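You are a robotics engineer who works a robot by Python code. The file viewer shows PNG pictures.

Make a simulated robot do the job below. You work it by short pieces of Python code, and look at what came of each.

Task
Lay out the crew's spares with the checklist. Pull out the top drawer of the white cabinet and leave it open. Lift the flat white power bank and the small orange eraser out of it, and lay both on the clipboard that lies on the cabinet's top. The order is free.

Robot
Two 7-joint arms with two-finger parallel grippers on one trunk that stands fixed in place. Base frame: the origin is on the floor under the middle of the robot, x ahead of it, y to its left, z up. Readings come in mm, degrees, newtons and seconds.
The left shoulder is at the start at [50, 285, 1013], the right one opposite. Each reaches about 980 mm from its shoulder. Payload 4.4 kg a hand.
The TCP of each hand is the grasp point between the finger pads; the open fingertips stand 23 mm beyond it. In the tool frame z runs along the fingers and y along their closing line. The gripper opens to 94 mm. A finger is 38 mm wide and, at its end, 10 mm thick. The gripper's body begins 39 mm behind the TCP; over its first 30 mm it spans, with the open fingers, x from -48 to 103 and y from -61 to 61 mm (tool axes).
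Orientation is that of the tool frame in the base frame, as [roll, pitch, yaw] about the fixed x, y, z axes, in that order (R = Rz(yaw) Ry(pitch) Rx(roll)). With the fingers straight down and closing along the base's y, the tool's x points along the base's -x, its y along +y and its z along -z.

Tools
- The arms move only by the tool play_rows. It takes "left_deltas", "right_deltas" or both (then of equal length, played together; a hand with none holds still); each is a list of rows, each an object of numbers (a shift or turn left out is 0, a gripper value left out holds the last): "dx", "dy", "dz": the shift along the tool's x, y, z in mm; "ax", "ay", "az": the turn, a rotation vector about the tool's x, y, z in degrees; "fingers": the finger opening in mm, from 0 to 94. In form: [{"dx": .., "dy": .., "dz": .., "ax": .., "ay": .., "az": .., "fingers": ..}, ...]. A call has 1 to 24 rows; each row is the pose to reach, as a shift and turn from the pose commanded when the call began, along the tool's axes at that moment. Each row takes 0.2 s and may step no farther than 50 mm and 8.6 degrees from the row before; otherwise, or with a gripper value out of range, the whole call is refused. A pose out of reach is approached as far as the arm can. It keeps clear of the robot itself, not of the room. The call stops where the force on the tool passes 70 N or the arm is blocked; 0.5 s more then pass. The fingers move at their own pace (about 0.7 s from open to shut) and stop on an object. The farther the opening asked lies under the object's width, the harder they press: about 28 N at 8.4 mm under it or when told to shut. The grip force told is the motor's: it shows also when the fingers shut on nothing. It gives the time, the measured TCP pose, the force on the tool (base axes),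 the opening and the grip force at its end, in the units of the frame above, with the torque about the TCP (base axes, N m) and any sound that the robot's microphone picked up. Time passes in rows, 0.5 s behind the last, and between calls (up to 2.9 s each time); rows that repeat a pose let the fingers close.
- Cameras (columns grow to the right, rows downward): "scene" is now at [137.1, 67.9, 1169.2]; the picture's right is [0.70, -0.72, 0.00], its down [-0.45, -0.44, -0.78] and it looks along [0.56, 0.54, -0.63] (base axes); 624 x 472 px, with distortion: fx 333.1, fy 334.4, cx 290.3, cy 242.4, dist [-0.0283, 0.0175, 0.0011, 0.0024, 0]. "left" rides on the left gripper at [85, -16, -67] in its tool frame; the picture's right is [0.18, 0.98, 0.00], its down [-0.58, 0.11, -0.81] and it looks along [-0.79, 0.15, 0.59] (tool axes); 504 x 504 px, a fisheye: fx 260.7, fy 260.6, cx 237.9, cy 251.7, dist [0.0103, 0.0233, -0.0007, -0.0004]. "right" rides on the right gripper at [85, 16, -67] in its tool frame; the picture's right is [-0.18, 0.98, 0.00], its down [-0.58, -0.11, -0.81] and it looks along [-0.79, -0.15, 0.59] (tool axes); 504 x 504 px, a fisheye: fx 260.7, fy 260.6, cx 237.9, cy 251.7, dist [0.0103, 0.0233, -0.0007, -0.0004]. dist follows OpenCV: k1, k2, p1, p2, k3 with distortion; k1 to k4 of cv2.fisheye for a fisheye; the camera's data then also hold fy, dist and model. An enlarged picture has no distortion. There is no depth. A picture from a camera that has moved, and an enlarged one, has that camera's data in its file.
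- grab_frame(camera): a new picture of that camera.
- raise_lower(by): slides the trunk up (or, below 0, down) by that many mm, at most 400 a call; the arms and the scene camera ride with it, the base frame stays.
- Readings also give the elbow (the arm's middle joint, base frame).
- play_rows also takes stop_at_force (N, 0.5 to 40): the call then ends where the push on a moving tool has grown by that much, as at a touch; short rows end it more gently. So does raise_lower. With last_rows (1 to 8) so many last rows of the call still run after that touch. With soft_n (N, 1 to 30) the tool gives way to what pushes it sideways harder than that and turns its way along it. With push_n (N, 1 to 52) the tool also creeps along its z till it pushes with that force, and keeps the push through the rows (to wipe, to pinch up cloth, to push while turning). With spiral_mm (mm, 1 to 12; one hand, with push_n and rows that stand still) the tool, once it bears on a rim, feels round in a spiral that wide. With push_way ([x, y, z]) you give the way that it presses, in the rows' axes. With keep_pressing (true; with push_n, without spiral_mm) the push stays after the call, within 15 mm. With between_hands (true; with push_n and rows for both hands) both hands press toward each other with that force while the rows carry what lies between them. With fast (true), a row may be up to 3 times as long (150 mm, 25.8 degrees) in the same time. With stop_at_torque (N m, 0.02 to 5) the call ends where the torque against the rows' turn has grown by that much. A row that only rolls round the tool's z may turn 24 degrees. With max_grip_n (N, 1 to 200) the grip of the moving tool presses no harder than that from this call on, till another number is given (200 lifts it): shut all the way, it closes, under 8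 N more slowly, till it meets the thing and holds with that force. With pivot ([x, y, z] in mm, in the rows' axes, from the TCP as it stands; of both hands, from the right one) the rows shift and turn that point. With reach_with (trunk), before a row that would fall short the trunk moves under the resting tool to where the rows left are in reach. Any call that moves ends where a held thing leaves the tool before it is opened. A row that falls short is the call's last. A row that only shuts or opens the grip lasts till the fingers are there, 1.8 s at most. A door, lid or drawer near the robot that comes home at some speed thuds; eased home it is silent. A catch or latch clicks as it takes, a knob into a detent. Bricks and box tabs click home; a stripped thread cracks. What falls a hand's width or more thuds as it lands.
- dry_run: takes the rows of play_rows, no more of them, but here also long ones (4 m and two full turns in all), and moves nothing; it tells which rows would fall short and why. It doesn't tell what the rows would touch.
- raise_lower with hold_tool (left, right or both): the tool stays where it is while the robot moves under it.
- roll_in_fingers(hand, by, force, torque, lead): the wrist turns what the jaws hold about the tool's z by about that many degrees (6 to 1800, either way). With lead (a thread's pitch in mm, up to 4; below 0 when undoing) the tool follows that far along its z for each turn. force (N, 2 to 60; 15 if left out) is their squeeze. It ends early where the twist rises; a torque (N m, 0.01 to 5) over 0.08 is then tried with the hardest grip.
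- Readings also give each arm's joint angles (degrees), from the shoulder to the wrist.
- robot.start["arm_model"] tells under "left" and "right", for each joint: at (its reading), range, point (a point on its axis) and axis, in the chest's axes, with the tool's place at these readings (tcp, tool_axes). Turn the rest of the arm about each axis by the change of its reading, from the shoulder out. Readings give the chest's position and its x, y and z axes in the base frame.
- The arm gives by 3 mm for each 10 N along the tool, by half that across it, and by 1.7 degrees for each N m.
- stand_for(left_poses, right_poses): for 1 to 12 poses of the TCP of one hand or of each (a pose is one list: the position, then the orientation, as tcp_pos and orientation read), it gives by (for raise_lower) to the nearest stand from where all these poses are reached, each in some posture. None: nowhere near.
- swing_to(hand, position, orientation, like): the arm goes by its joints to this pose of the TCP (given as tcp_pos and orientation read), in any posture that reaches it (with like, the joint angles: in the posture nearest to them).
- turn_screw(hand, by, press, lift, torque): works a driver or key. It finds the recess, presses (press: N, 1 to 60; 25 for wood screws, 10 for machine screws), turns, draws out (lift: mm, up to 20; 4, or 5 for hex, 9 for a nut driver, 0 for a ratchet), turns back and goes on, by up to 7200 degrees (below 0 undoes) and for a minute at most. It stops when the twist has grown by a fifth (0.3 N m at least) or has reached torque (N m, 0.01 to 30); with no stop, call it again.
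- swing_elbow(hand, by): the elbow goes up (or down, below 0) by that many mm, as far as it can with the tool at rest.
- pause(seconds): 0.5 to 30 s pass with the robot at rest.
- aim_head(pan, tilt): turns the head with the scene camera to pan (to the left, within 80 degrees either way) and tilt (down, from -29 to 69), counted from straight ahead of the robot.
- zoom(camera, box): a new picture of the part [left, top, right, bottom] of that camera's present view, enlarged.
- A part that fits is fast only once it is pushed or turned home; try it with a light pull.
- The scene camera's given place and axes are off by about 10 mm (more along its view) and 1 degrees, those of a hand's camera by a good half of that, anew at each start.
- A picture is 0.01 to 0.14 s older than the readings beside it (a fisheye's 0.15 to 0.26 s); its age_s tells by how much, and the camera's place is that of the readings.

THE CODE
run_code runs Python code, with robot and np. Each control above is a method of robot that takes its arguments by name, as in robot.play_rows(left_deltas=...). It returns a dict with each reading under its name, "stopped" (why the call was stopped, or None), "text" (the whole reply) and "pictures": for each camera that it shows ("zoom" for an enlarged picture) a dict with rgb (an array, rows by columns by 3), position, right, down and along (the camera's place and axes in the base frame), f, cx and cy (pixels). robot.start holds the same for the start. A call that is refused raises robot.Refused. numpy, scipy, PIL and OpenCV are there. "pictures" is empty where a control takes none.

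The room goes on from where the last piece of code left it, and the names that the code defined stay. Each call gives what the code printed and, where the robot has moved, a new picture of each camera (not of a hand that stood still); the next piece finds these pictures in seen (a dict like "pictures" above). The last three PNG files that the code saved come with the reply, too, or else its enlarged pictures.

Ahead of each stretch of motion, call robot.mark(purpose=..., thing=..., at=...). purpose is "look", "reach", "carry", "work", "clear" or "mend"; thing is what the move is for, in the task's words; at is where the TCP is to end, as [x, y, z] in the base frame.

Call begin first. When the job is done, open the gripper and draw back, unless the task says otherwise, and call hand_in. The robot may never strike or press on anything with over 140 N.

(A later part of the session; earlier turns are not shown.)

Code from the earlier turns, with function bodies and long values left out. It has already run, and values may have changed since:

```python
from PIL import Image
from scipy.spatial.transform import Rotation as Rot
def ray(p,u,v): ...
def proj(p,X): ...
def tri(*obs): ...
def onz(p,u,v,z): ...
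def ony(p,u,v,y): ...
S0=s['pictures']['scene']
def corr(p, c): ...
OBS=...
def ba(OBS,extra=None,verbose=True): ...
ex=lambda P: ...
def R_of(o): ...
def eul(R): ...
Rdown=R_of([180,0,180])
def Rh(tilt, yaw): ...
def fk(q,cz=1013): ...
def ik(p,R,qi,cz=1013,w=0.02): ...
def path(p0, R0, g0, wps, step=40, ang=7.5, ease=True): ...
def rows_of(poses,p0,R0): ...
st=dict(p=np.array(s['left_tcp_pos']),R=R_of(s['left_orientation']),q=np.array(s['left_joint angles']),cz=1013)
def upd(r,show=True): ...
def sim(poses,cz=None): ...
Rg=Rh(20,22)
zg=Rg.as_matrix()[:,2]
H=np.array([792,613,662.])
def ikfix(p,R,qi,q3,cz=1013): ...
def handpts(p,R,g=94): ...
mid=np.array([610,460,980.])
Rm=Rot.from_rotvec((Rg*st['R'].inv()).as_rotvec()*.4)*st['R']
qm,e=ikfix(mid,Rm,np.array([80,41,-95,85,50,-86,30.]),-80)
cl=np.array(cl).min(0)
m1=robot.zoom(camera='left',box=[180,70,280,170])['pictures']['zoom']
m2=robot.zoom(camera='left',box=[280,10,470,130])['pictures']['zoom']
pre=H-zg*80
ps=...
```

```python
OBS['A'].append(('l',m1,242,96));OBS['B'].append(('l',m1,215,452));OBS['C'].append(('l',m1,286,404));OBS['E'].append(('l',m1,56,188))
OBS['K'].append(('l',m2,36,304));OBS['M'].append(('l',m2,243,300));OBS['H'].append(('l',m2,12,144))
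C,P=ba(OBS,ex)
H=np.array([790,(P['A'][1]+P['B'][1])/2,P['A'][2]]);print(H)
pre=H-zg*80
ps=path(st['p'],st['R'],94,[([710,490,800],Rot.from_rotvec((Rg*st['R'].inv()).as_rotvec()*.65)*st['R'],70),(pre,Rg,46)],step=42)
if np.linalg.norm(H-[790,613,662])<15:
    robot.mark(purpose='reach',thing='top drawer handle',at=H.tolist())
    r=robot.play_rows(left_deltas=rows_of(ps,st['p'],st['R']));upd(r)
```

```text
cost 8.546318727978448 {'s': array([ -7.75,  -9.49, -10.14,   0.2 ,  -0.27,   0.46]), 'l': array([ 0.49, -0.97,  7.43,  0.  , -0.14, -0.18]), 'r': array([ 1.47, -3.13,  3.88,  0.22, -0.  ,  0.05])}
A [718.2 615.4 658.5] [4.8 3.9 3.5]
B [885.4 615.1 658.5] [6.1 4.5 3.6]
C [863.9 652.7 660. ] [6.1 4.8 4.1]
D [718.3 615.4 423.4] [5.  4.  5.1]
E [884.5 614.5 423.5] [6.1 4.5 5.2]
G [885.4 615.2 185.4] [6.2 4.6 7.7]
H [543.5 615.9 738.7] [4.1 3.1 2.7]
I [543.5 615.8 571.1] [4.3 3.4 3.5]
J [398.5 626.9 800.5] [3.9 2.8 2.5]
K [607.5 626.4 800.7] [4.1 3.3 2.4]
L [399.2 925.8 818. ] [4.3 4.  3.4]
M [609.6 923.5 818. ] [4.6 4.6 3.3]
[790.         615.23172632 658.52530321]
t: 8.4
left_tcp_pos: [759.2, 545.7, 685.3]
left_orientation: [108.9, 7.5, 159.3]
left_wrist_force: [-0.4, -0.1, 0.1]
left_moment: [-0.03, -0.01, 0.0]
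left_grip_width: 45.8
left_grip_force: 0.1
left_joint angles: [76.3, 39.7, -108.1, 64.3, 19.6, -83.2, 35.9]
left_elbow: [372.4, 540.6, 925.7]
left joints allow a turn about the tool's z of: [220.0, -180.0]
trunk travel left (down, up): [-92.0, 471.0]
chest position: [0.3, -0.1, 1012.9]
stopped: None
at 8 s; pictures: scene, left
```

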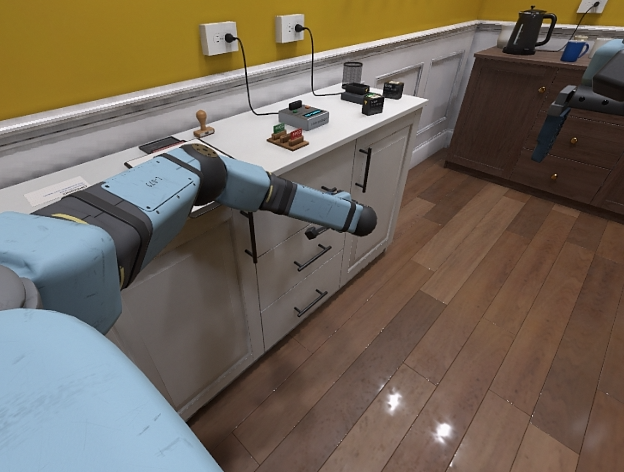

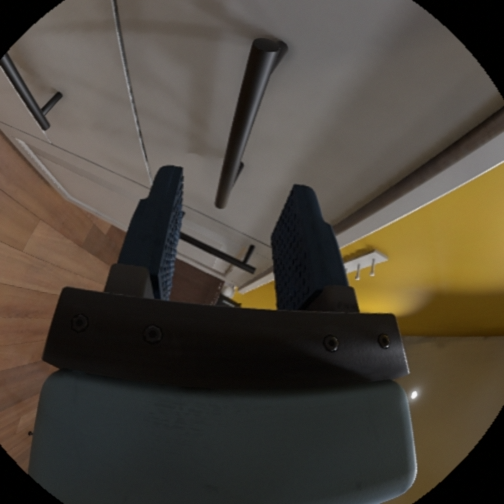

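```python
L2=seen['left']
print(proj(corr(L2,C['l']),[P['A'],P['B'],P['E']]))
OBS['A'].append(('l',L2,265.5,45.5));OBS['B'].append(('l',L2,220.5,205));OBS['E'].append(('l',L2,46,127))
C,P=ba(OBS,ex)
m3=robot.zoom(camera='left',box=[160,25,350,215])['pictures']['zoom']
print(proj(corr(m3,C['l']),[P['A'],P['B']]))
```

```text
[[265.51970544  44.59058723]
 [219.7790357  205.94744783]
 [ 43.98168589 127.89136368]]
cost 9.51858322901034 {'s': array([ -8.42,  -9.73, -10.18,   0.32,  -0.23,   0.51]), 'l': array([ 1.55,  0.16,  7.24, -0.1 , -0.15, -0.09]), 'r': array([ 1.78, -2.46,  4.  ,  0.19,  0.04,  0.16])}
A [719.7 616.5 659.9] [3.7 1.7 1.6]
B [887.  616.  660.1] [4.  1.7 1.5]
C [865.4 653.7 661.7] [4.5 2.3 2.6]
D [719.8 616.7 425.1] [3.9 1.8 2.5]
E [886.  616.3 425.2] [4.3 2.1 2.6]
G [886.9 616.3 187.9] [4.2 1.9 4.1]
H [544.4 617.1 739.9] [3.8 1.7 2. ]
I [544.7 617.3 572.3] [3.8 1.9 2.5]
J [399.4 628.4 801.8] [3.7 1.6 2. ]
K [608.6 627.6 802. ] [3.8 1.8 1.8]
L [400.3 926.8 819.9] [4.  3.4 2.5]
M [611.  924.8 819.9] [4.2 3.4 2.3]
[[265.9771254  112.93117913]
 [173.83633627 485.47180883]]
at 8 s; pictures: 036_zoom.png
```

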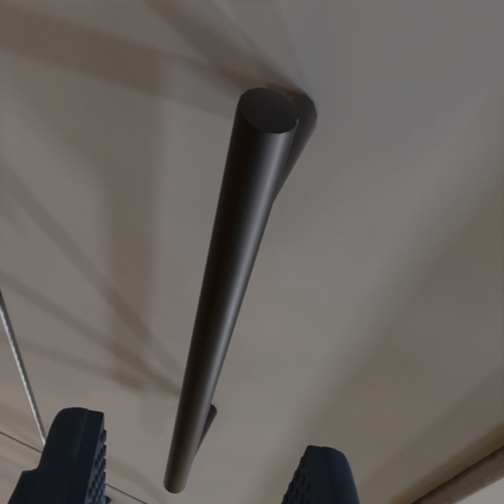

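```python
H=np.array([792,616.3,660.])
G=H-zg*5
ps=path(st['p'],st['R'],46,[(G,Rg,32)],step=24)
ps+=[(G,Rg,0)]
robot.mark(purpose='reach',thing='top drawer handle',at=G.tolist())
r=robot.play_rows(left_deltas=rows_of(ps,st['p'],st['R']));upd(r)
```

```text
t: 10.6
left_tcp_pos: [790.9, 612.4, 661.7]
left_orientation: [108.5, 7.1, 159.3]
left_wrist_force: [0.4, 2.3, 3.1]
left_moment: [0.0, 0.33, -0.05]
left_grip_width: 11.8
left_grip_force: 28.4
left_joint angles: [73.8, 36.2, -109.1, 47.6, 20.6, -70.7, 33.7]
left_elbow: [384.0, 521.3, 905.9]
left joints allow a turn about the tool's z of: [210.0, -150.0]
trunk travel left (down, up): [-92.0, 471.0]
chest position: [-0.8, -1.3, 1011.6]
stopped: None
at 11 s; pictures: scene, left
```

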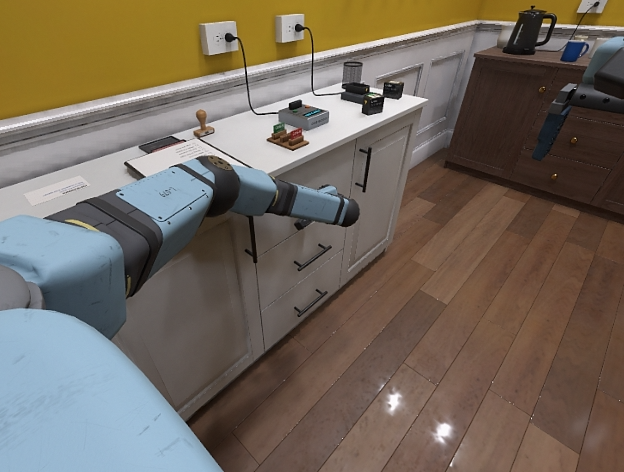

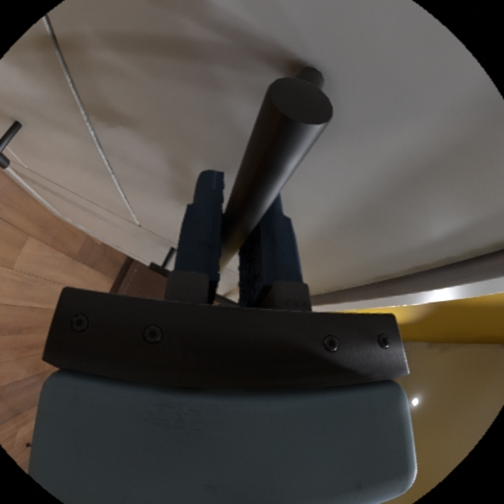

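```python
print('top back edge',onz(corr(S0,C['s']),2,188,797),'front',onz(corr(S0,C['s']),38,281,797),onz(corr(S0,C['s']),427,100,797))
ys=np.cumsum([3,8,14,19,22,22,22,22,19,14,9,6])
robot.mark(purpose='work',thing='top drawer',at=(st['p']-[0,280,0]).tolist())
r=robot.play_rows(left_deltas=rows_of([(st['p']-[0,y,0],st['R'],None) for y in ys],st['p'],st['R']),soft_n=8);upd(r)
if r['stopped'] is None and np.linalg.norm(r['left_wrist_force'])<15 and r['left_grip_width']>8:
    r=robot.play_rows(left_deltas=rows_of([(st['p']-[0,y,0],st['R'],None) for y in np.arange(1,25)*6],st['p'],st['R']),soft_n=8,stop_at_force=10);upd(r)
```

```text
top back edge [ 144.1 1064.9  797. ] front [112.2 644.7 797. ] [1491.8  644.9  797. ]
t: 13.4
left_tcp_pos: [790.4, 432.5, 661.7]
left_orientation: [108.3, 7.1, 159.4]
left_wrist_force: [-0.5, 5.1, 1.6]
left_moment: [0.04, 0.28, -0.01]
left_grip_width: 11.8
left_grip_force: 27.9
left_joint angles: [72.7, 26.9, -104.3, 55.7, 19.0, -88.7, 35.5]
left_elbow: [414.0, 458.2, 890.0]
left joints allow a turn about the tool's z of: [220.0, -150.0]
trunk travel left (down, up): [-92.0, 471.0]
chest position: [-0.7, -1.0, 1011.5]
stopped: None
t: 19.6
left_tcp_pos: [790.2, 305.6, 661.8]
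left_orientation: [108.2, 7.1, 159.4]
left_wrist_force: [0.2, 0.4, 0.3]
left_moment: [0.03, -0.06, 0.08]
left_grip_width: 11.8
left_grip_force: 28.4
left_joint angles: [70.8, 15.7, -100.7, 52.3, 17.8, -97.3, 35.2]
left_elbow: [436.7, 377.9, 877.7]
left joints allow a turn about the tool's z of: [220.0, -150.0]
trunk travel left (down, up): [-91.0, 472.0]
chest position: [-0.4, -0.9, 1011.5]
stopped in row 24 (left hand): the force on the tool changed by as much as was asked; the commanded pose now lies on the row's line, as far along as the tool got
stopped: stopped in row 24 (left hand): the force on the tool changed by as much as was asked; the commanded pose now lies on the row's line, as far along as the tool got
at 20 s; pictures: scene, left
```

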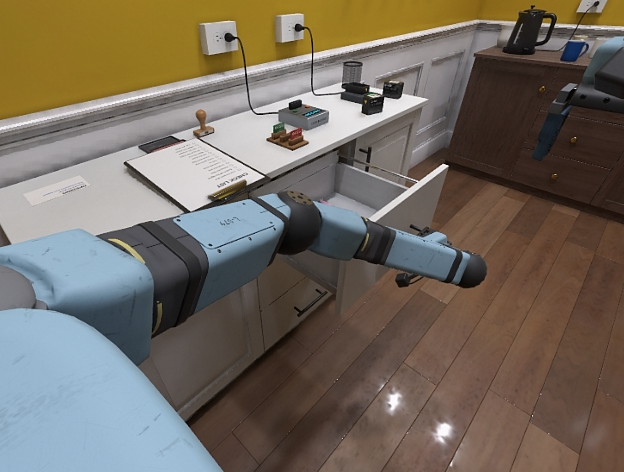

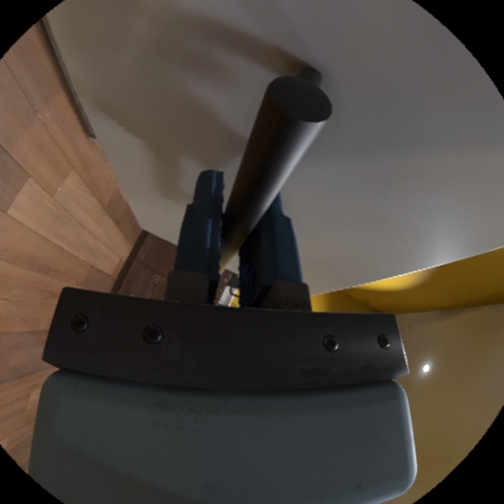

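```python
S3=seen['scene']
n1=robot.zoom(camera='scene',box=[280,135,460,270])['pictures']['zoom']
R3=robot.grab_frame(camera='right')['pictures']['right']
Image.fromarray(n1['rgb']).save('a.png');Image.fromarray(R3['rgb']).resize((1008,1008),Image.LANCZOS).save('b.png')
n2=robot.zoom(camera='right',box=[380,50,500,210])['pictures']['zoom']
Image.fromarray(n2['rgb']).save('c.png')
```

```text
at 20 s; pictures: a.png, b.png, c.png
```

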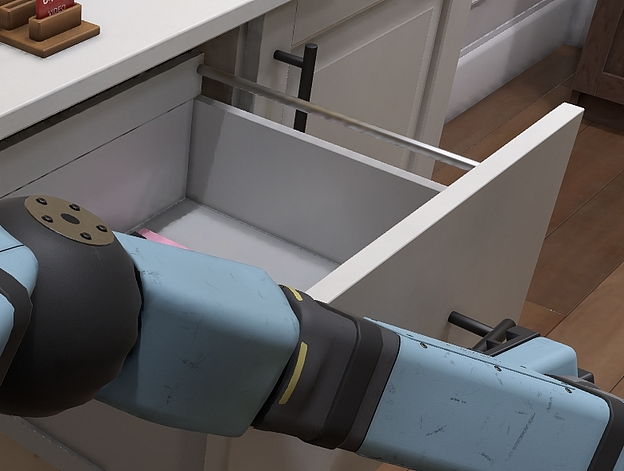

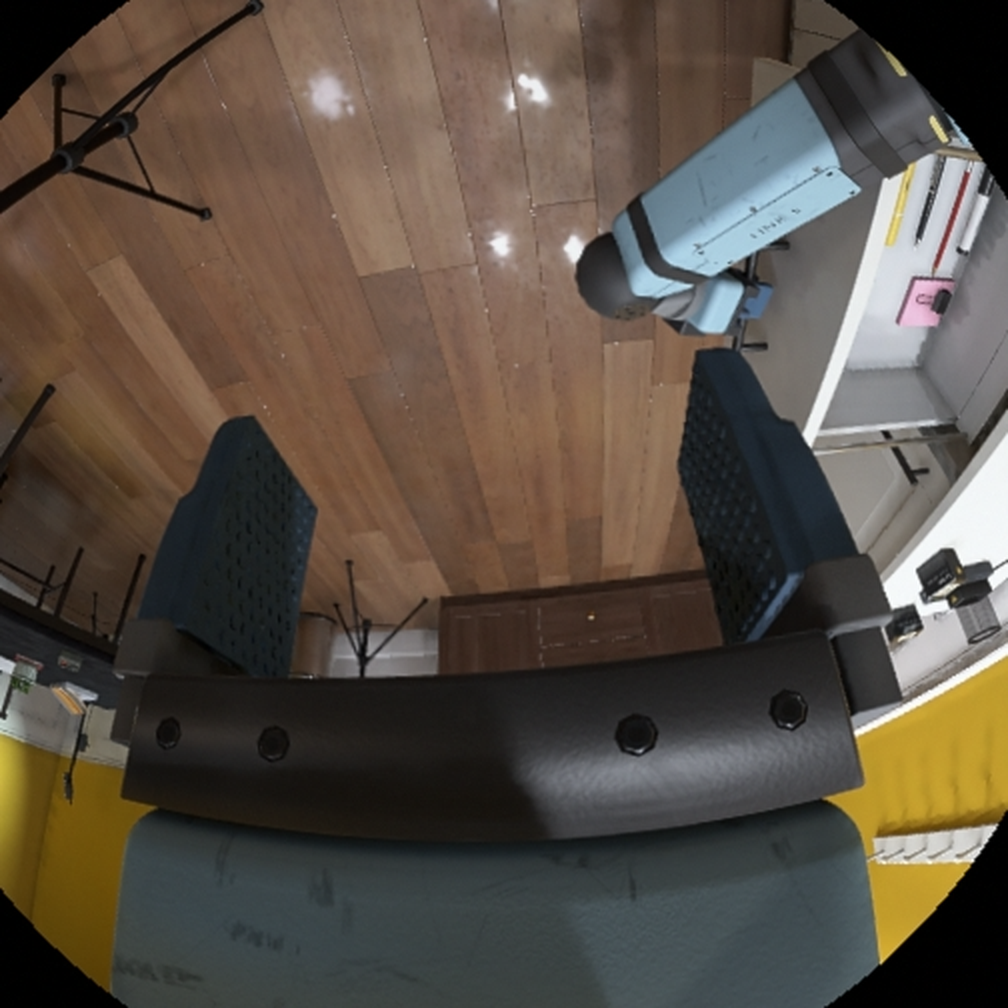

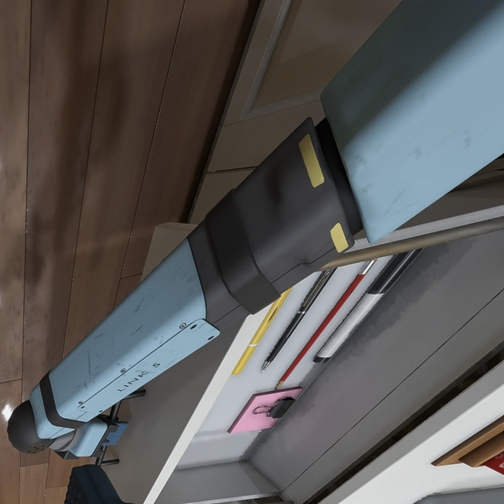

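```python
n1c=corr(n1,C['s']);n2c=corr(n2,C['r']);R3c=corr(R3,C['r']);S3c=corr(S3,C['s'])
print('floor far back',tri((n1c,186,198),(n2c,243,461)))
print('front top far',ony(n1c,584,108,346.5),ony(n1c,565,103,364.5))
print('front low near',ony(n2c,157,224,346.5),ony(S3c,341,314,346.5))
print('rail far back',tri((n1c,199,70),(R3c,484,219)))
print('side top far back',tri((n1c,196,97),(R3c,478,210)))
print('pink corners',[onz(n2c,u,v,580) for u,v in [(229,432),(254,393),(303,388)]])
def segd(a,b,c,d,n=40):
    A=np.linspace(a,b,n);B=np.linspace(c,d,n)
    return np.linalg.norm(A[:,None]-B[None],axis=2).min()
_,_,pts=fk(st['q'],st['cz']);print(pts.round())
```

```text
floor far back (array([1007.6,  709.5,  560. ]), [0.8, 0.8])
front top far [1020.7  346.5  779.2] [1029.7  364.5  774.4]
front low near [572.  346.5 552.7] [575.9 346.5 554.9]
rail far back (array([999.4, 702.1, 714.3]), [4.0, 4.0])
side top far back (array([998.4, 701.4, 683.1]), [0.7, 0.7])
pink corners [array([900.8, 605.8, 580. ]), array([821.8, 601.6, 580. ]), array([829. , 685.5, 580. ])]
[[  50.  209. 1010.]
 [  50.  285. 1010.]
 [ 165.  319.  970.]
 [ 436.  380.  872.]
 [ 538.  321.  819.]
 [ 730.  162.  710.]
 [ 751.  211.  693.]]
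at 20 s; pictures: none, as the robot has not moved
```

```python
o,d1=ray(R3c,410,28);_,d2=ray(R3c,452,85)
print('forearm dia',np.arccos(d1@d2)*np.linalg.norm(pts[4]-o))
BOX={'front':([574,346,550],[1027,365,778]),'top':([110,644,775],[1495,1065,798]),'side':([588,365,555],[606,720,722]),'board':([388,607,795],[620,930,825]),'handle':([719,302,653],[888,346,667])}
def boxd(X,b):
    lo,hi=map(np.array,b);return np.linalg.norm(np.maximum(0,np.maximum(lo-X,X-hi)),axis=1).min()
def grid(xs,ys,zs): return np.array([(x,y,z) for x in xs for y in ys for z in zs],float)
def handpts(p,R,g=94):
    L=np.r_[grid((-19,0,19),(-g/2-10,-g/2,g/2,g/2+10),(23,0,-20)),grid(np.linspace(-48,103,8),np.linspace(-61,61,7),(-39,-69)),grid(np.linspace(-48,110,8),np.linspace(-61,61,7),(-100,))]
    return p+R.apply(L)
def sim(poses,cz=None,q=None):
    q=st['q'].copy() if q is None else q;cz=cz or st['cz']
    for p,R,g in poses:
        q,e=ik(p,R,q,cz);_,_,pts=fk(q,cz)
        arm=np.r_[np.linspace(pts[3],pts[4],8),np.linspace(pts[4],pts[5],20),np.linspace(pts[5],pts[6],4)]
        hp=handpts(p,R,g or 40)
        print(np.round(p),'q',q.round().astype(int),'err %.1f'%e,'arm axis',{k:int(boxd(arm,b)) for k,b in BOX.items() if k!='handle'},'hand',{k:int(boxd(hp,b)) for k,b in BOX.items()})
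    return q
Rl=Rot.from_euler('y',-10,degrees=True)*Rdown   # leaning a little outward
Rl=Rdown
print(Rl.as_matrix().round(2))
p0=st['p'];Rc=st['R']
def sl(Ra,Rb,t): return Rot.from_rotvec((Rb*Ra.inv()).as_rotvec()*t)*Ra
ps=path(p0,Rc,36,[(p0-zg*45,Rc,40),([745,250,760],sl(Rc,Rl,.2),55),([715,310,850],sl(Rc,Rl,.55),70),([700,400,865],sl(Rc,Rl,.85),80),([700,490,830],Rl,85)],step=38)
sim(ps)
print(robot.dry_run(left_deltas=rows_of(ps,st['p'],st['R']))['text'])
```

```text
forearm dia 82.57148269780156
[[-1.  0.  0.]
 [ 0.  1.  0.]
 [ 0.  0. -1.]]
[783. 286. 666.] q [  71   15 -101   54   18 -100   36] err 0.0 arm axis {'front': 63, 'top': 278, 'side': 116, 'board': 236} hand {'front': 23, 'top': 334, 'side': 87, 'board': 311, 'handle': 6}
[768. 261. 686.] q [  72   16 -100   60   19 -104   36] err 0.0 arm axis {'front': 77, 'top': 277, 'side': 133, 'board': 234} hand {'front': 47, 'top': 352, 'side': 98, 'board': 329, 'handle': 21}
[756. 253. 721.] q [  74   18  -96   66   23 -107   35] err 0.0 arm axis {'front': 93, 'top': 264, 'side': 152, 'board': 220} hand {'front': 52, 'top': 352, 'side': 109, 'board': 329, 'handle': 39}
[746. 250. 757.] q [  76   21  -91   72   28 -110   35] err 0.0 arm axis {'front': 113, 'top': 253, 'side': 174, 'board': 208} hand {'front': 52, 'top': 350, 'side': 125, 'board': 326, 'handle': 65}
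[736. 257. 790.] q [  77   24  -86   76   33 -111   34] err 0.0 arm axis {'front': 134, 'top': 238, 'side': 195, 'board': 193} hand {'front': 49, 'top': 340, 'side': 138, 'board': 315, 'handle': 90}
[727. 275. 820.] q [  78   28  -81   80   39 -112   34] err 0.0 arm axis {'front': 156, 'top': 222, 'side': 215, 'board': 176} hand {'front': 53, 'top': 321, 'side': 148, 'board': 297, 'handle': 113}
[719. 297. 843.] q [  78   32  -76   82   45 -112   33] err 0.0 arm axis {'front': 175, 'top': 206, 'side': 233, 'board': 160} hand {'front': 64, 'top': 299, 'side': 148, 'board': 273, 'handle': 132}
[712. 320. 853.] q [  77   35  -72   83   50 -111   32] err 0.0 arm axis {'front': 184, 'top': 190, 'side': 243, 'board': 145} hand {'front': 57, 'top': 276, 'side': 142, 'board': 248, 'handle': 144}
[706. 347. 860.] q [  76   39  -68   84   56 -110   31] err 0.0 arm axis {'front': 184, 'top': 174, 'side': 251, 'board': 130} hand {'front': 51, 'top': 249, 'side': 137, 'board': 220, 'handle': 154}
[701. 379. 864.] q [  74   42  -64   83   62 -108   29] err 0.0 arm axis {'front': 189, 'top': 160, 'side': 256, 'board': 120} hand {'front': 51, 'top': 217, 'side': 133, 'board': 187, 'handle': 163}
[700. 417. 863.] q [  73   45  -61   80   67 -106   26] err 0.0 arm axis {'front': 194, 'top': 149, 'side': 259, 'board': 117} hand {'front': 55, 'top': 180, 'side': 133, 'board': 152, 'handle': 168}
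[700. 452. 851.] q [  71   48  -59   77   70 -104   23] err 0.0 arm axis {'front': 196, 'top': 140, 'side': 252, 'board': 113} hand {'front': 59, 'top': 142, 'side': 126, 'board': 116, 'handle': 167}
[700. 477. 838.] q [  70   49  -58   75   71 -102   20] err 0.0 arm axis {'front': 199, 'top': 133, 'side': 241, 'board': 108} hand {'front': 69, 'top': 115, 'side': 118, 'board': 86, 'handle': 166}
[700. 490. 830.] q [  69   50  -57   73   72 -101   18] err 0.0 arm axis {'front': 202, 'top': 130, 'side': 234, 'board': 105} hand {'front': 78, 'top': 101, 'side': 113, 'board': 71, 'handle': 167}
every row is in reach
at 20 s; pictures: scene
```

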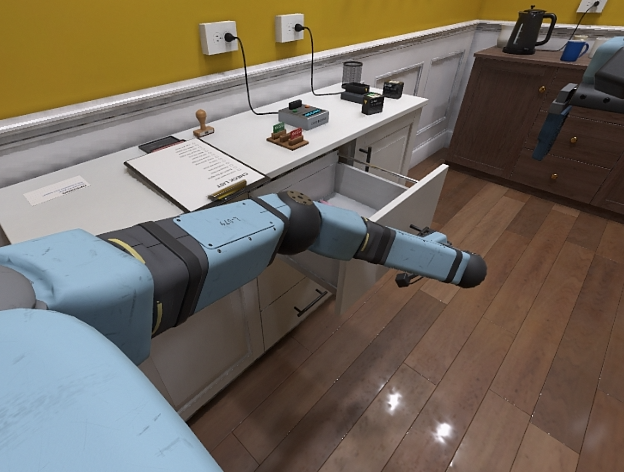

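```python
ps=[(p0,Rc,32)]+path(p0,Rc,32,[(p0-zg*45,Rc,38),([745,250,760],sl(Rc,Rl,.2),55),([715,310,850],sl(Rc,Rl,.55),70),([698,395,865],sl(Rc,Rl,.85),85),([690,475,835],Rl,90)],step=38)
robot.mark(purpose='clear',thing='top drawer handle',at=[690,475,835])
r=robot.play_rows(left_deltas=rows_of(ps,st['p'],st['R']));upd(r)
```

```text
t: 23.2
left_tcp_pos: [690.0, 473.3, 834.6]
left_orientation: [179.9, -0.2, -179.9]
left_wrist_force: [0.4, -0.4, 0.4]
left_moment: [-0.03, -0.03, -0.01]
left_grip_width: 89.7
left_grip_force: 0.0
left_joint angles: [72.3, 51.3, -63.5, 76.8, 76.3, -99.6, 21.9]
left_elbow: [318.0, 600.2, 934.9]
left joints allow a turn about the tool's z of: [190.0, -150.0]
trunk travel left (down, up): [-91.0, 472.0]
chest position: [-0.0, -0.3, 1011.5]
stopped: None
at 23 s; pictures: scene, left
```

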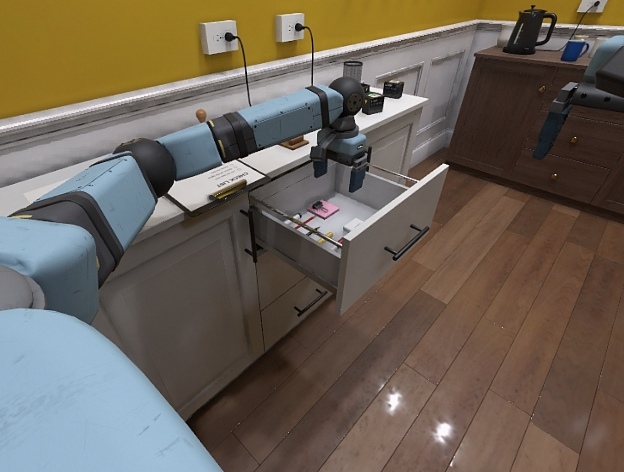

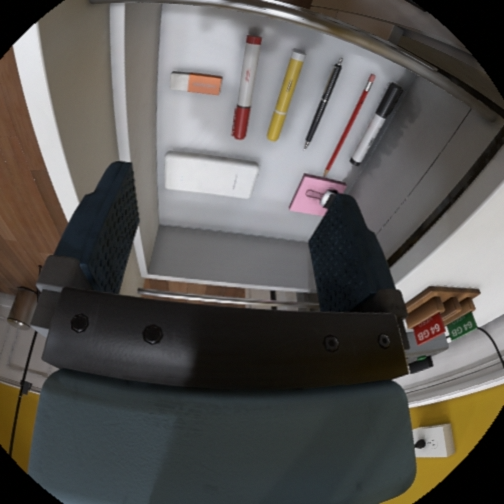

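```python
L4=seen['left'];S4=seen['scene']
k1=robot.zoom(camera='left',box=[130,55,280,205])['pictures']['zoom']
k2=robot.zoom(camera='scene',box=[240,170,380,275])['pictures']['zoom']
Image.fromarray(L4['rgb']).resize((1008,1008),Image.LANCZOS).save('a.png');Image.fromarray(k1['rgb']).resize((1008,1008),Image.LANCZOS).save('b.png');Image.fromarray(k2['rgb']).resize((1248,942),Image.LANCZOS).save('c.png')
print(k2['rgb'].shape)
```

```text
(471, 624, 3)
at 23 s; pictures: a.png, b.png, c.png
```

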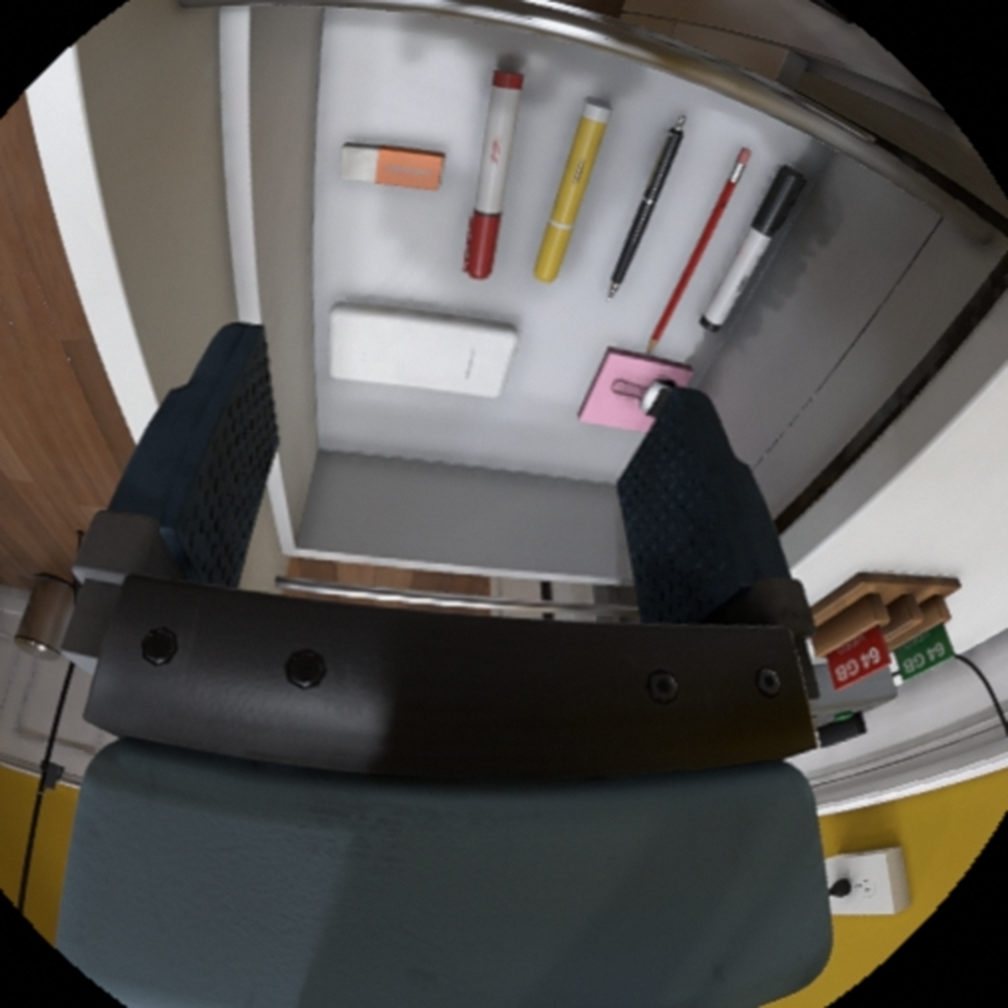

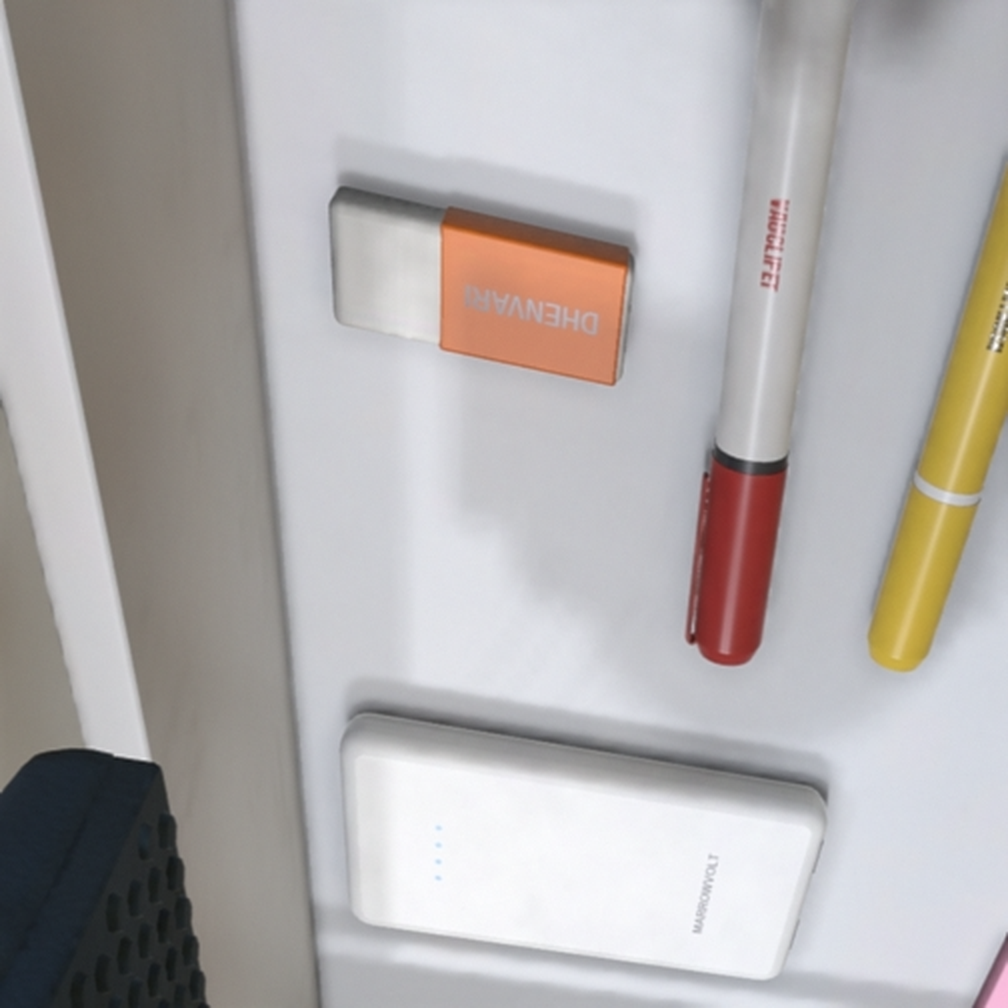

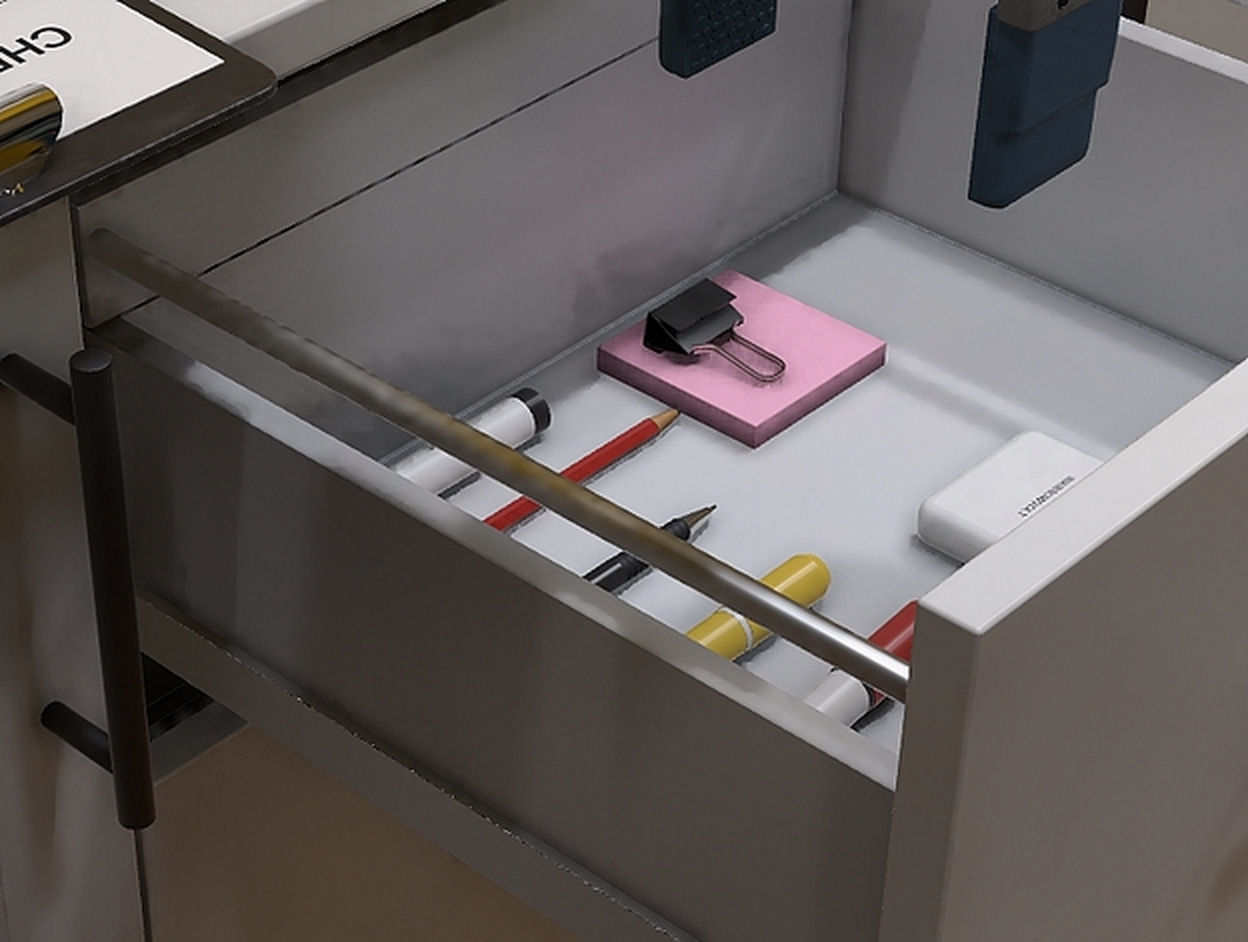

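```python
h=lambda u,v:((u-.5)/2,(v-.5)/2)
OBS['pk1']=[('s',k2,*h(757,428)),('l',L4,*h(609,351)),('r',n2,254,394)]
OBS['pk2']=[('s',k2,*h(887,342)),('l',L4,*h(582,420)),('r',n2,230,433)]
OBS['pen']=[('s',k2,*h(717,506)),('l',L4,*h(610,297)),('r',n2,262,371)]
OBS['tT']=[('s',k2,*h(1020,514)),('l',k1,*h(714,856))]
OBS['tM']=[('s',k2,*h(1072,477)),('l',k1,*h(698,933))]
C,P=ba(OBS,ex)
k1c=corr(k1,C['l']);L4c=corr(L4,C['l']);k2c=corr(k2,C['s'])
zt=(P['tT'][2]+P['tM'][2])/2;zf=zt-15
print('bank',[onz(k1c,*h(u,v),zt-3) for u,v in [(340,728),(828,803),(778,982),(355,922)]])
print('eraser',[onz(k1c,*h(u,v),zf+11) for u,v in [(329,203),(633,266),(619,386),(334,322)]])
print('eraser low',[onz(k1c,*h(u,v),zf) for u,v in [(448,207),(629,247)]],[onz(k1c,*h(u,v),zf+11) for u,v in [(442,225),(628,265)]])
print('marker',[onz(k1c,*h(u,v),zf+8) for u,v in [(745,200),(718,440),(686,640),(725,665)]])
print('floor front edge',[onz(k1c,*h(u,v),zf) for u,v in [(234,10),(320,1000)]])
print('inner front top',[onz(L4c,*h(u,v),686) for u,v in [(220,100),(248,100),(237,300),(258,300),(297,550)]])
print('front top',[onz(L4c,*h(u,v),778) for u,v in [(28,100),(78,100),(130,430),(150,410)]])
print('front top scene',[onz(k2c,*h(u,v),778) for u,v in [(979,635),(919,599)]])
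print('rail',[onz(k2c,*h(u,v),716) for u,v in [(100,243),(905,680)]],[onz(L4c,*h(u,v),716) for u,v in [(500,10),(800,115)]])
```

```text
cost 18.39625004142431 {'s': array([ -7.74, -10.52,  -9.48,   0.17,  -0.34,   0.7 ]), 'l': array([ 0.24,  0.75,  6.1 ,  0.06, -0.18, -0.02]), 'r': array([ 2.24, -3.66,  3.58,  0.27, -0.02,  0.1 ])}
A [718.5 615.2 658.9] [3.7 1.6 1.5]
B [884.9 614.8 659. ] [4.  1.5 1.5]
C [862.6 651.7 661.7] [4.5 2.1 2.6]
D [718.1 615.4 424.5] [3.8 1.7 2.5]
E [883.5 615.1 424.7] [4.2 1.9 2.6]
G [884.7 615.1 186.2] [4.1 1.8 4. ]
H [542.9 615.5 740.5] [3.8 1.6 1.9]
I [542.9 615.9 572.7] [3.8 1.8 2.5]
J [398.5 627.1 802.2] [3.7 1.6 1.9]
K [607.2 625.9 802.3] [3.8 1.7 1.7]
L [399.7 925.7 820.5] [4.  3.3 2.5]
M [609.5 922.3 820.6] [4.1 3.2 2.3]
pk1 [821.6 602.4 580.9] [4.6 2.5 3.9]
pk2 [899.3 606.9 579.5] [5.3 2.7 4. ]
pen [776.9 586.5 580.4] [4.2 2.3 3.6]
tT [837.  501.3 588.4] [5.3 1.7 4.9]
tM [867.4 501.7 587.3] [5.8 1.7 5.1]
bank [array([817.4, 393.8, 584.9]), array([815.6, 530.7, 584.9]), array([884.7, 531.7, 584.9]), array([885. , 394.8, 584.9])]
eraser [array([700.9, 397.8, 583.9]), array([700. , 459. , 583.9]), array([722.2, 458.8, 583.9]), array([721.5, 397.6, 583.9])]
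eraser low [array([700.3, 419.9, 572.9]), array([700.1, 457.7, 572.9])] [array([700.4, 420.1, 583.9]), array([700. , 458. , 583.9])]
marker [array([685.8, 479.8, 580.9]), array([729.9, 482.5, 580.9]), array([777.8, 483. , 580.9]), array([782.6, 494.2, 580.9])]
floor front edge [array([677.6, 379.8, 572.9]), array([933. , 378.6, 572.9])]
inner front top [array([652.9, 367.5, 686. ]), array([653. , 379.3, 686. ]), array([750.1, 367.7, 686. ]), array([749.4, 378.9, 686. ]), array([983.4, 380.2, 686. ])]
front top [array([629.5, 354.2, 778. ]), array([631.4, 369.6, 778. ]), array([748.7, 354. , 778. ]), array([737. , 366.6, 778. ])]
front top scene [array([569.1, 344.8, 778. ]), array([570.4, 362. , 778. ])]
rail [array([609.6, 692.7, 716. ]), array([609.6, 389.2, 716. ])] [array([609.6, 467.4, 716. ]), array([609.9, 574.1, 716. ])]
at 23 s; pictures: none, as the robot has not moved
```

```python
BOX['inner']=([596,365,555],[1005,380,688]);BOX['side']=([594,365,555],[614,720,722]);BOX['front']=([572,346,550],[1027,366,778]);BOX.pop('handle',None)
Ry=Rot.from_euler('z',-90,degrees=True)*Rdown
Re=Rot.from_euler('x',-3.5,degrees=True)*Ry
print(Re.as_matrix().round(2))
preE=np.array([711,447,665.])
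psE=path(st['p'],st['R'],90,[([704,468,770],sl(st['R'],Re,.7),60),(preE,Re,44)],step=30,ang=8.2)
sim(psE+[(np.array([711,440,595.]),Re,44)])
print(robot.dry_run(left_deltas=rows_of(psE+[(np.array([711,440,595.]),Re,44)],st['p'],st['R']))['text'])
for x in (810,820,825,830,835,840):
    p=np.array([x,455,595+91.])
    print(x,np.linalg.norm(p+[0,0,162]-[50,285,1011]).round(1),robot.dry_run(left_deltas=rows_of([(np.array([760,455,760.]),Ry,90),(p,Ry,90)],st['p'],st['R']))['text'])
j1=robot.zoom(camera='scene',box=[270,70,420,200])['pictures']['zoom']
j2=robot.zoom(camera='right',box=[420,90,504,220])['pictures']['zoom']
```

```text
[[-0.    1.    0.  ]
 [ 1.    0.   -0.06]
 [-0.06  0.   -1.  ]]
[691. 473. 834.] q [ 73  51 -64  77  76 -99  17] err 0.0 arm axis {'front': 195, 'top': 143, 'side': 232, 'board': 120, 'inner': 269} hand {'front': 61, 'top': 116, 'side': 104, 'board': 81, 'inner': 128}
[693. 473. 832.] q [ 73  51 -64  76  77 -99   9] err 0.0 arm axis {'front': 193, 'top': 143, 'side': 230, 'board': 119, 'inner': 267} hand {'front': 60, 'top': 114, 'side': 99, 'board': 68, 'inner': 126}
[694. 473. 827.] q [ 72  51 -64  76  77 -98   1] err 0.0 arm axis {'front': 189, 'top': 143, 'side': 226, 'board': 118, 'inner': 263} hand {'front': 58, 'top': 101, 'side': 93, 'board': 56, 'inner': 122}
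[696. 472. 820.] q [ 72  51 -65  76  77 -97  -7] err 0.0 arm axis {'front': 183, 'top': 141, 'side': 220, 'board': 115, 'inner': 256} hand {'front': 57, 'top': 89, 'side': 85, 'board': 46, 'inner': 116}
[698. 472. 811.] q [ 72  51 -65  75  77 -96 -16] err 0.0 arm axis {'front': 176, 'top': 139, 'side': 212, 'board': 112, 'inner': 247} hand {'front': 57, 'top': 78, 'side': 77, 'board': 45, 'inner': 108}
[700. 471. 800.] q [ 71  51 -66  75  77 -94 -24] err 0.0 arm axis {'front': 167, 'top': 137, 'side': 203, 'board': 108, 'inner': 237} hand {'front': 58, 'top': 67, 'side': 68, 'board': 49, 'inner': 100}
[702. 470. 787.] q [ 71  50 -67  74  78 -93 -32] err 0.0 arm axis {'front': 158, 'top': 134, 'side': 192, 'board': 104, 'inner': 226} hand {'front': 58, 'top': 59, 'side': 59, 'board': 54, 'inner': 91}
[704. 468. 774.] q [ 70  50 -67  73  78 -92 -41] err 0.0 arm axis {'front': 148, 'top': 131, 'side': 181, 'board': 98, 'inner': 213} hand {'front': 49, 'top': 55, 'side': 53, 'board': 57, 'inner': 81}
[705. 466. 755.] q [ 69  49 -68  72  78 -90 -49] err 0.0 arm axis {'front': 134, 'top': 126, 'side': 166, 'board': 92, 'inner': 196} hand {'front': 39, 'top': 58, 'side': 50, 'board': 54, 'inner': 70}
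[707. 460. 727.] q [ 67  48 -69  71  77 -87 -57] err 0.0 arm axis {'front': 114, 'top': 120, 'side': 145, 'board': 81, 'inner': 169} hand {'front': 35, 'top': 61, 'side': 40, 'board': 48, 'inner': 55}
[709. 454. 698.] q [ 66  47 -70  69  77 -85 -64] err 0.0 arm axis {'front': 98, 'top': 114, 'side': 126, 'board': 72, 'inner': 141} hand {'front': 35, 'top': 67, 'side': 24, 'board': 48, 'inner': 49}
[710. 449. 677.] q [ 64  46 -70  68  77 -83 -69] err 0.0 arm axis {'front': 90, 'top': 111, 'side': 114, 'board': 67, 'inner': 121} hand {'front': 35, 'top': 76, 'side': 31, 'board': 56, 'inner': 37}
[711. 447. 665.] q [ 64  45 -71  67  77 -82 -71] err 0.0 arm axis {'front': 87, 'top': 110, 'side': 109, 'board': 66, 'inner': 111} hand {'front': 35, 'top': 82, 'side': 36, 'board': 64, 'inner': 28}
[711. 440. 595.] q [ 60  42 -72  61  75 -76 -73] err 0.0 arm axis {'front': 80, 'top': 107, 'side': 56, 'board': 66, 'inner': 67} hand {'front': 28, 'top': 123, 'side': 36, 'board': 122, 'inner': 14}
every row is in reach
810 795.7 every row is in reach
820 805.2 every row is in reach
825 810.0 every row is in reach
830 814.8 every row is in reach
835 819.6 every row is in reach
840 824.4 left hand would fall short: row 2 (row 2: the arm is stretched; short by 3.0 mm and 0.0 degrees; the last pose is in reach with the trunk moved by -50.0 mm; with reach_with the robot looks for a place from which the rows are in reach)
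at 23 s; pictures: scene, 058_zoom.png, 059_zoom.png
```

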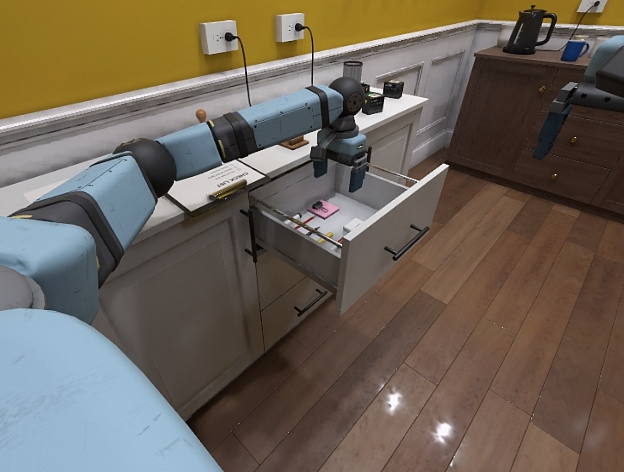

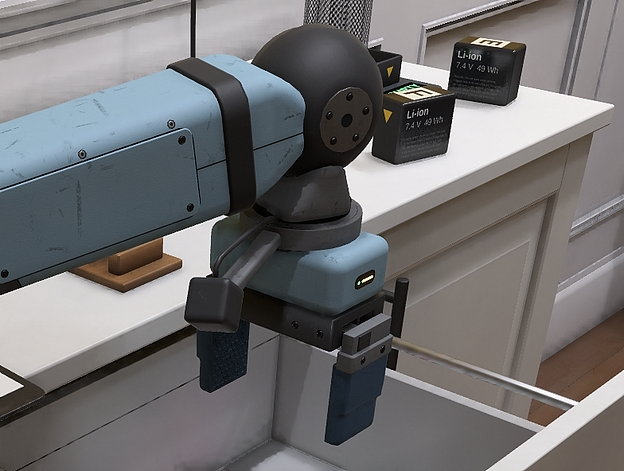

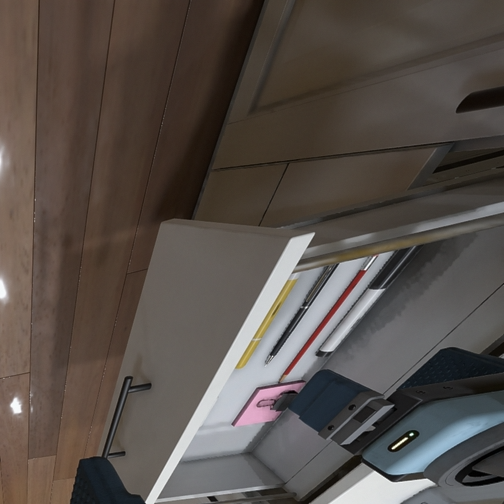

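```python
Re=Rot.from_euler('x',-2,degrees=True)*Ry
preE=np.array([711,444,650.])
psE=path(st['p'],st['R'],90,[([705,468,765],sl(st['R'],Re,.68),60),(preE,Re,42)],step=32,ang=8.3)
robot.mark(purpose='reach',thing='orange eraser',at=[711,440,595])
r=robot.play_rows(left_deltas=rows_of(psE,st['p'],st['R']));upd(r)
k3=robot.zoom(camera='left',box=[170,60,330,220])['pictures']['zoom']
k4=robot.zoom(camera='left',box=[350,70,504,290])['pictures']['zoom']
```

```text
t: 26.2
left_tcp_pos: [712.2, 442.6, 650.2]
left_orientation: [-179.9, 2.1, 90.1]
left_wrist_force: [0.3, -0.1, -0.4]
left_moment: [0.01, -0.01, 0.02]
left_grip_width: 43.7
left_grip_force: 0.1
left_joint angles: [63.2, 44.2, -71.5, 65.7, 75.1, -80.9, -70.5]
left_elbow: [334.4, 564.0, 875.2]
left joints allow a turn about the tool's z of: [100.0, -250.0]
trunk travel left (down, up): [-91.0, 472.0]
chest position: [0.9, -0.4, 1013.1]
stopped: None
at 26 s; pictures: scene, left, 062_zoom.png, 063_zoom.png
```

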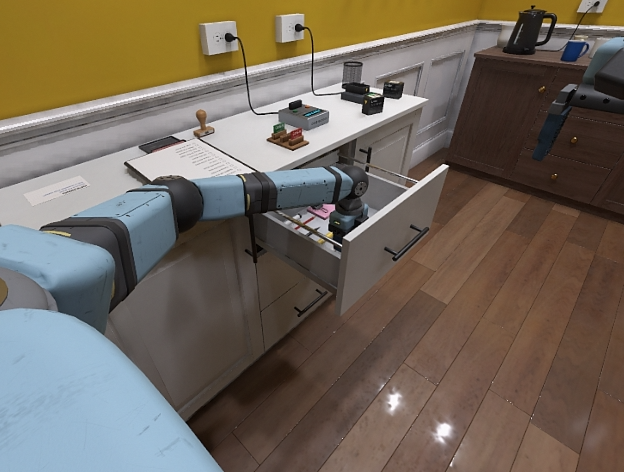

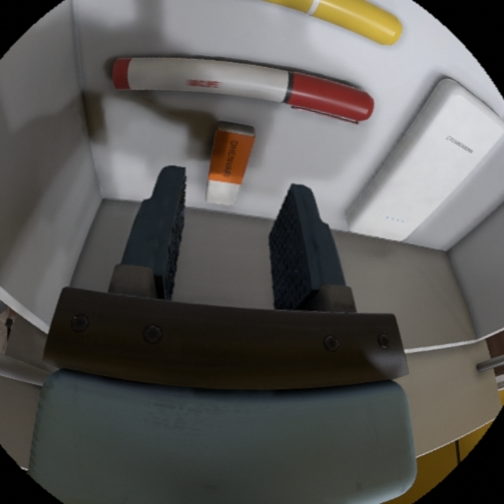

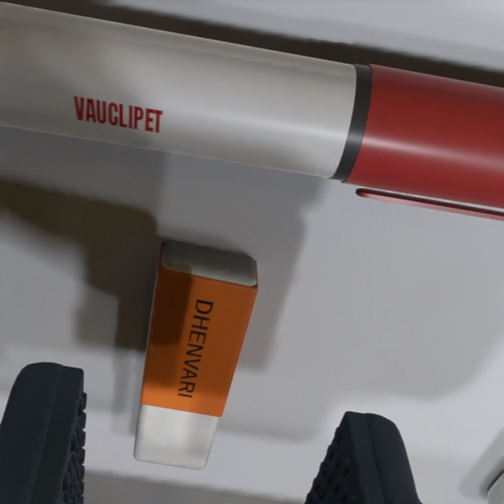

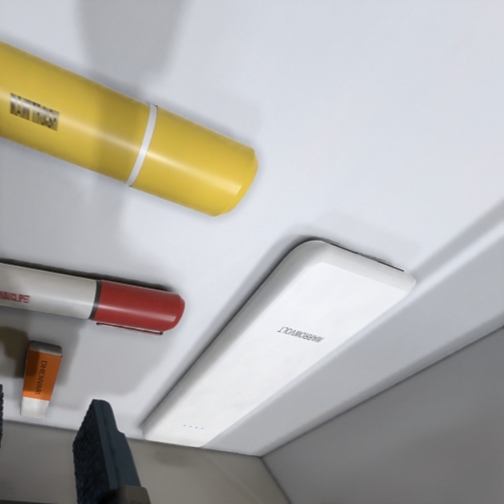

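```python
L5=seen['left']
OBS['e1']=[('l',k1,*h(628,265)),('l',k3,158,269)]
OBS['e2']=[('l',k1,*h(615,385)),('l',k3,257,287)]
OBS['e3']=[('l',k1,*h(442,225)),('l',k3,141.5,404.5)]
OBS['e4']=[('l',k1,*h(440,348)),('l',k3,222.5,416.5)]
OBS['tT'].append(('l',k4,279,330.5));OBS['tM'].append(('l',k4,322,340))
OBS['d1']=[('l',k1,*h(439,828)),('l',k4,184.5,425.5)]
OBS['d4']=[('l',k1,*h(437.5,878)),('l',k4,202.5,428.5)]
OBS['fc']=[('l',L4,*h(318,448)),('l',k4,261,456)]
C,P=ba(OBS,ex)
k1c=corr(k1,C['l']);k3c=corr(k3,C['l']);k4c=corr(k4,C['l']);L5c=corr(L5,C['l'])
ye=(P['e1'][1]+P['e2'][1])/2+1
print('eraser end bottom',ony(k3c,205,246,ye))
zt=P['tT'][2]
print('bank',[onz(k1c,*h(u,v),zt-3) for u,v in [(340,728),(828,803),(778,982),(355,922)]])
```

```text
cost 25.30533703751566 {'s': array([ -9.  ,  -7.7 , -16.36,   0.04,  -0.59,   0.64]), 'l': array([-0.88, -2.58, -0.95,  0.27,  0.06, -0.01]), 'r': array([ 1.13, -5.86,  0.06,  0.38,  0.13, -0.18])}
A [710.6 615.6 656.4] [0.7 1.2 0.7]
B [877.2 616.1 656.7] [1.5 1.2 0.7]
C [854.2 652.1 660.2] [2.5 1.9 2.4]
D [710.  615.8 421.9] [1.1 1.4 2.2]
E [875.9 616.5 422.2] [2.  1.7 2.2]
G [876.9 616.5 181.1] [1.7 1.5 3.5]
H [534.1 614.3 740.2] [0.8 1.  1.7]
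I [534.4 615.2 571.2] [1.2 1.4 2.4]
J [390.1 625.8 802.2] [0.9 0.9 1.7]
K [598.3 624.6 802.3] [0.9 1.1 1.5]
L [390.4 925.9 820.9] [1.4 3.2 2.2]
M [599.4 921.1 821. ] [1.5 3.  2. ]
pk1 [813.5 602.  580. ] [2.8 2.2 3.8]
pk2 [890.7 606.3 579.2] [3.7 2.4 3.9]
pen [768.8 585.9 579.4] [2.2 1.9 3.5]
tT [829.6 500.4 586.9] [1.7 0.7 2.1]
tM [859.6 500.8 586.5] [1.9 0.7 2. ]
e1 [694.7 456.1 575. ] [0.5 0.8 2. ]
e2 [717.6 456.2 574.8] [0.5 0.8 2.1]
e3 [694.8 417.2 575.1] [0.5 0.9 1.7]
e4 [717.6 416.9 574.5] [0.5 1.  1.8]
d1 [838.2 418.9 582.2] [1.5 1.1 1.9]
d4 [856.6 418.7 582.2] [1.7 1.1 1.9]
fc [984.8 374.6 564.7] [3.3 1.6 2.4]
eraser end bottom [705.2 457.1 563.2]
bank [array([810. , 392.2, 583.9]), array([807.9, 529.9, 583.9]), array([877.2, 531. , 583.9]), array([877.7, 393.5, 583.9])]
at 26 s; pictures: none, as the robot has not moved
```

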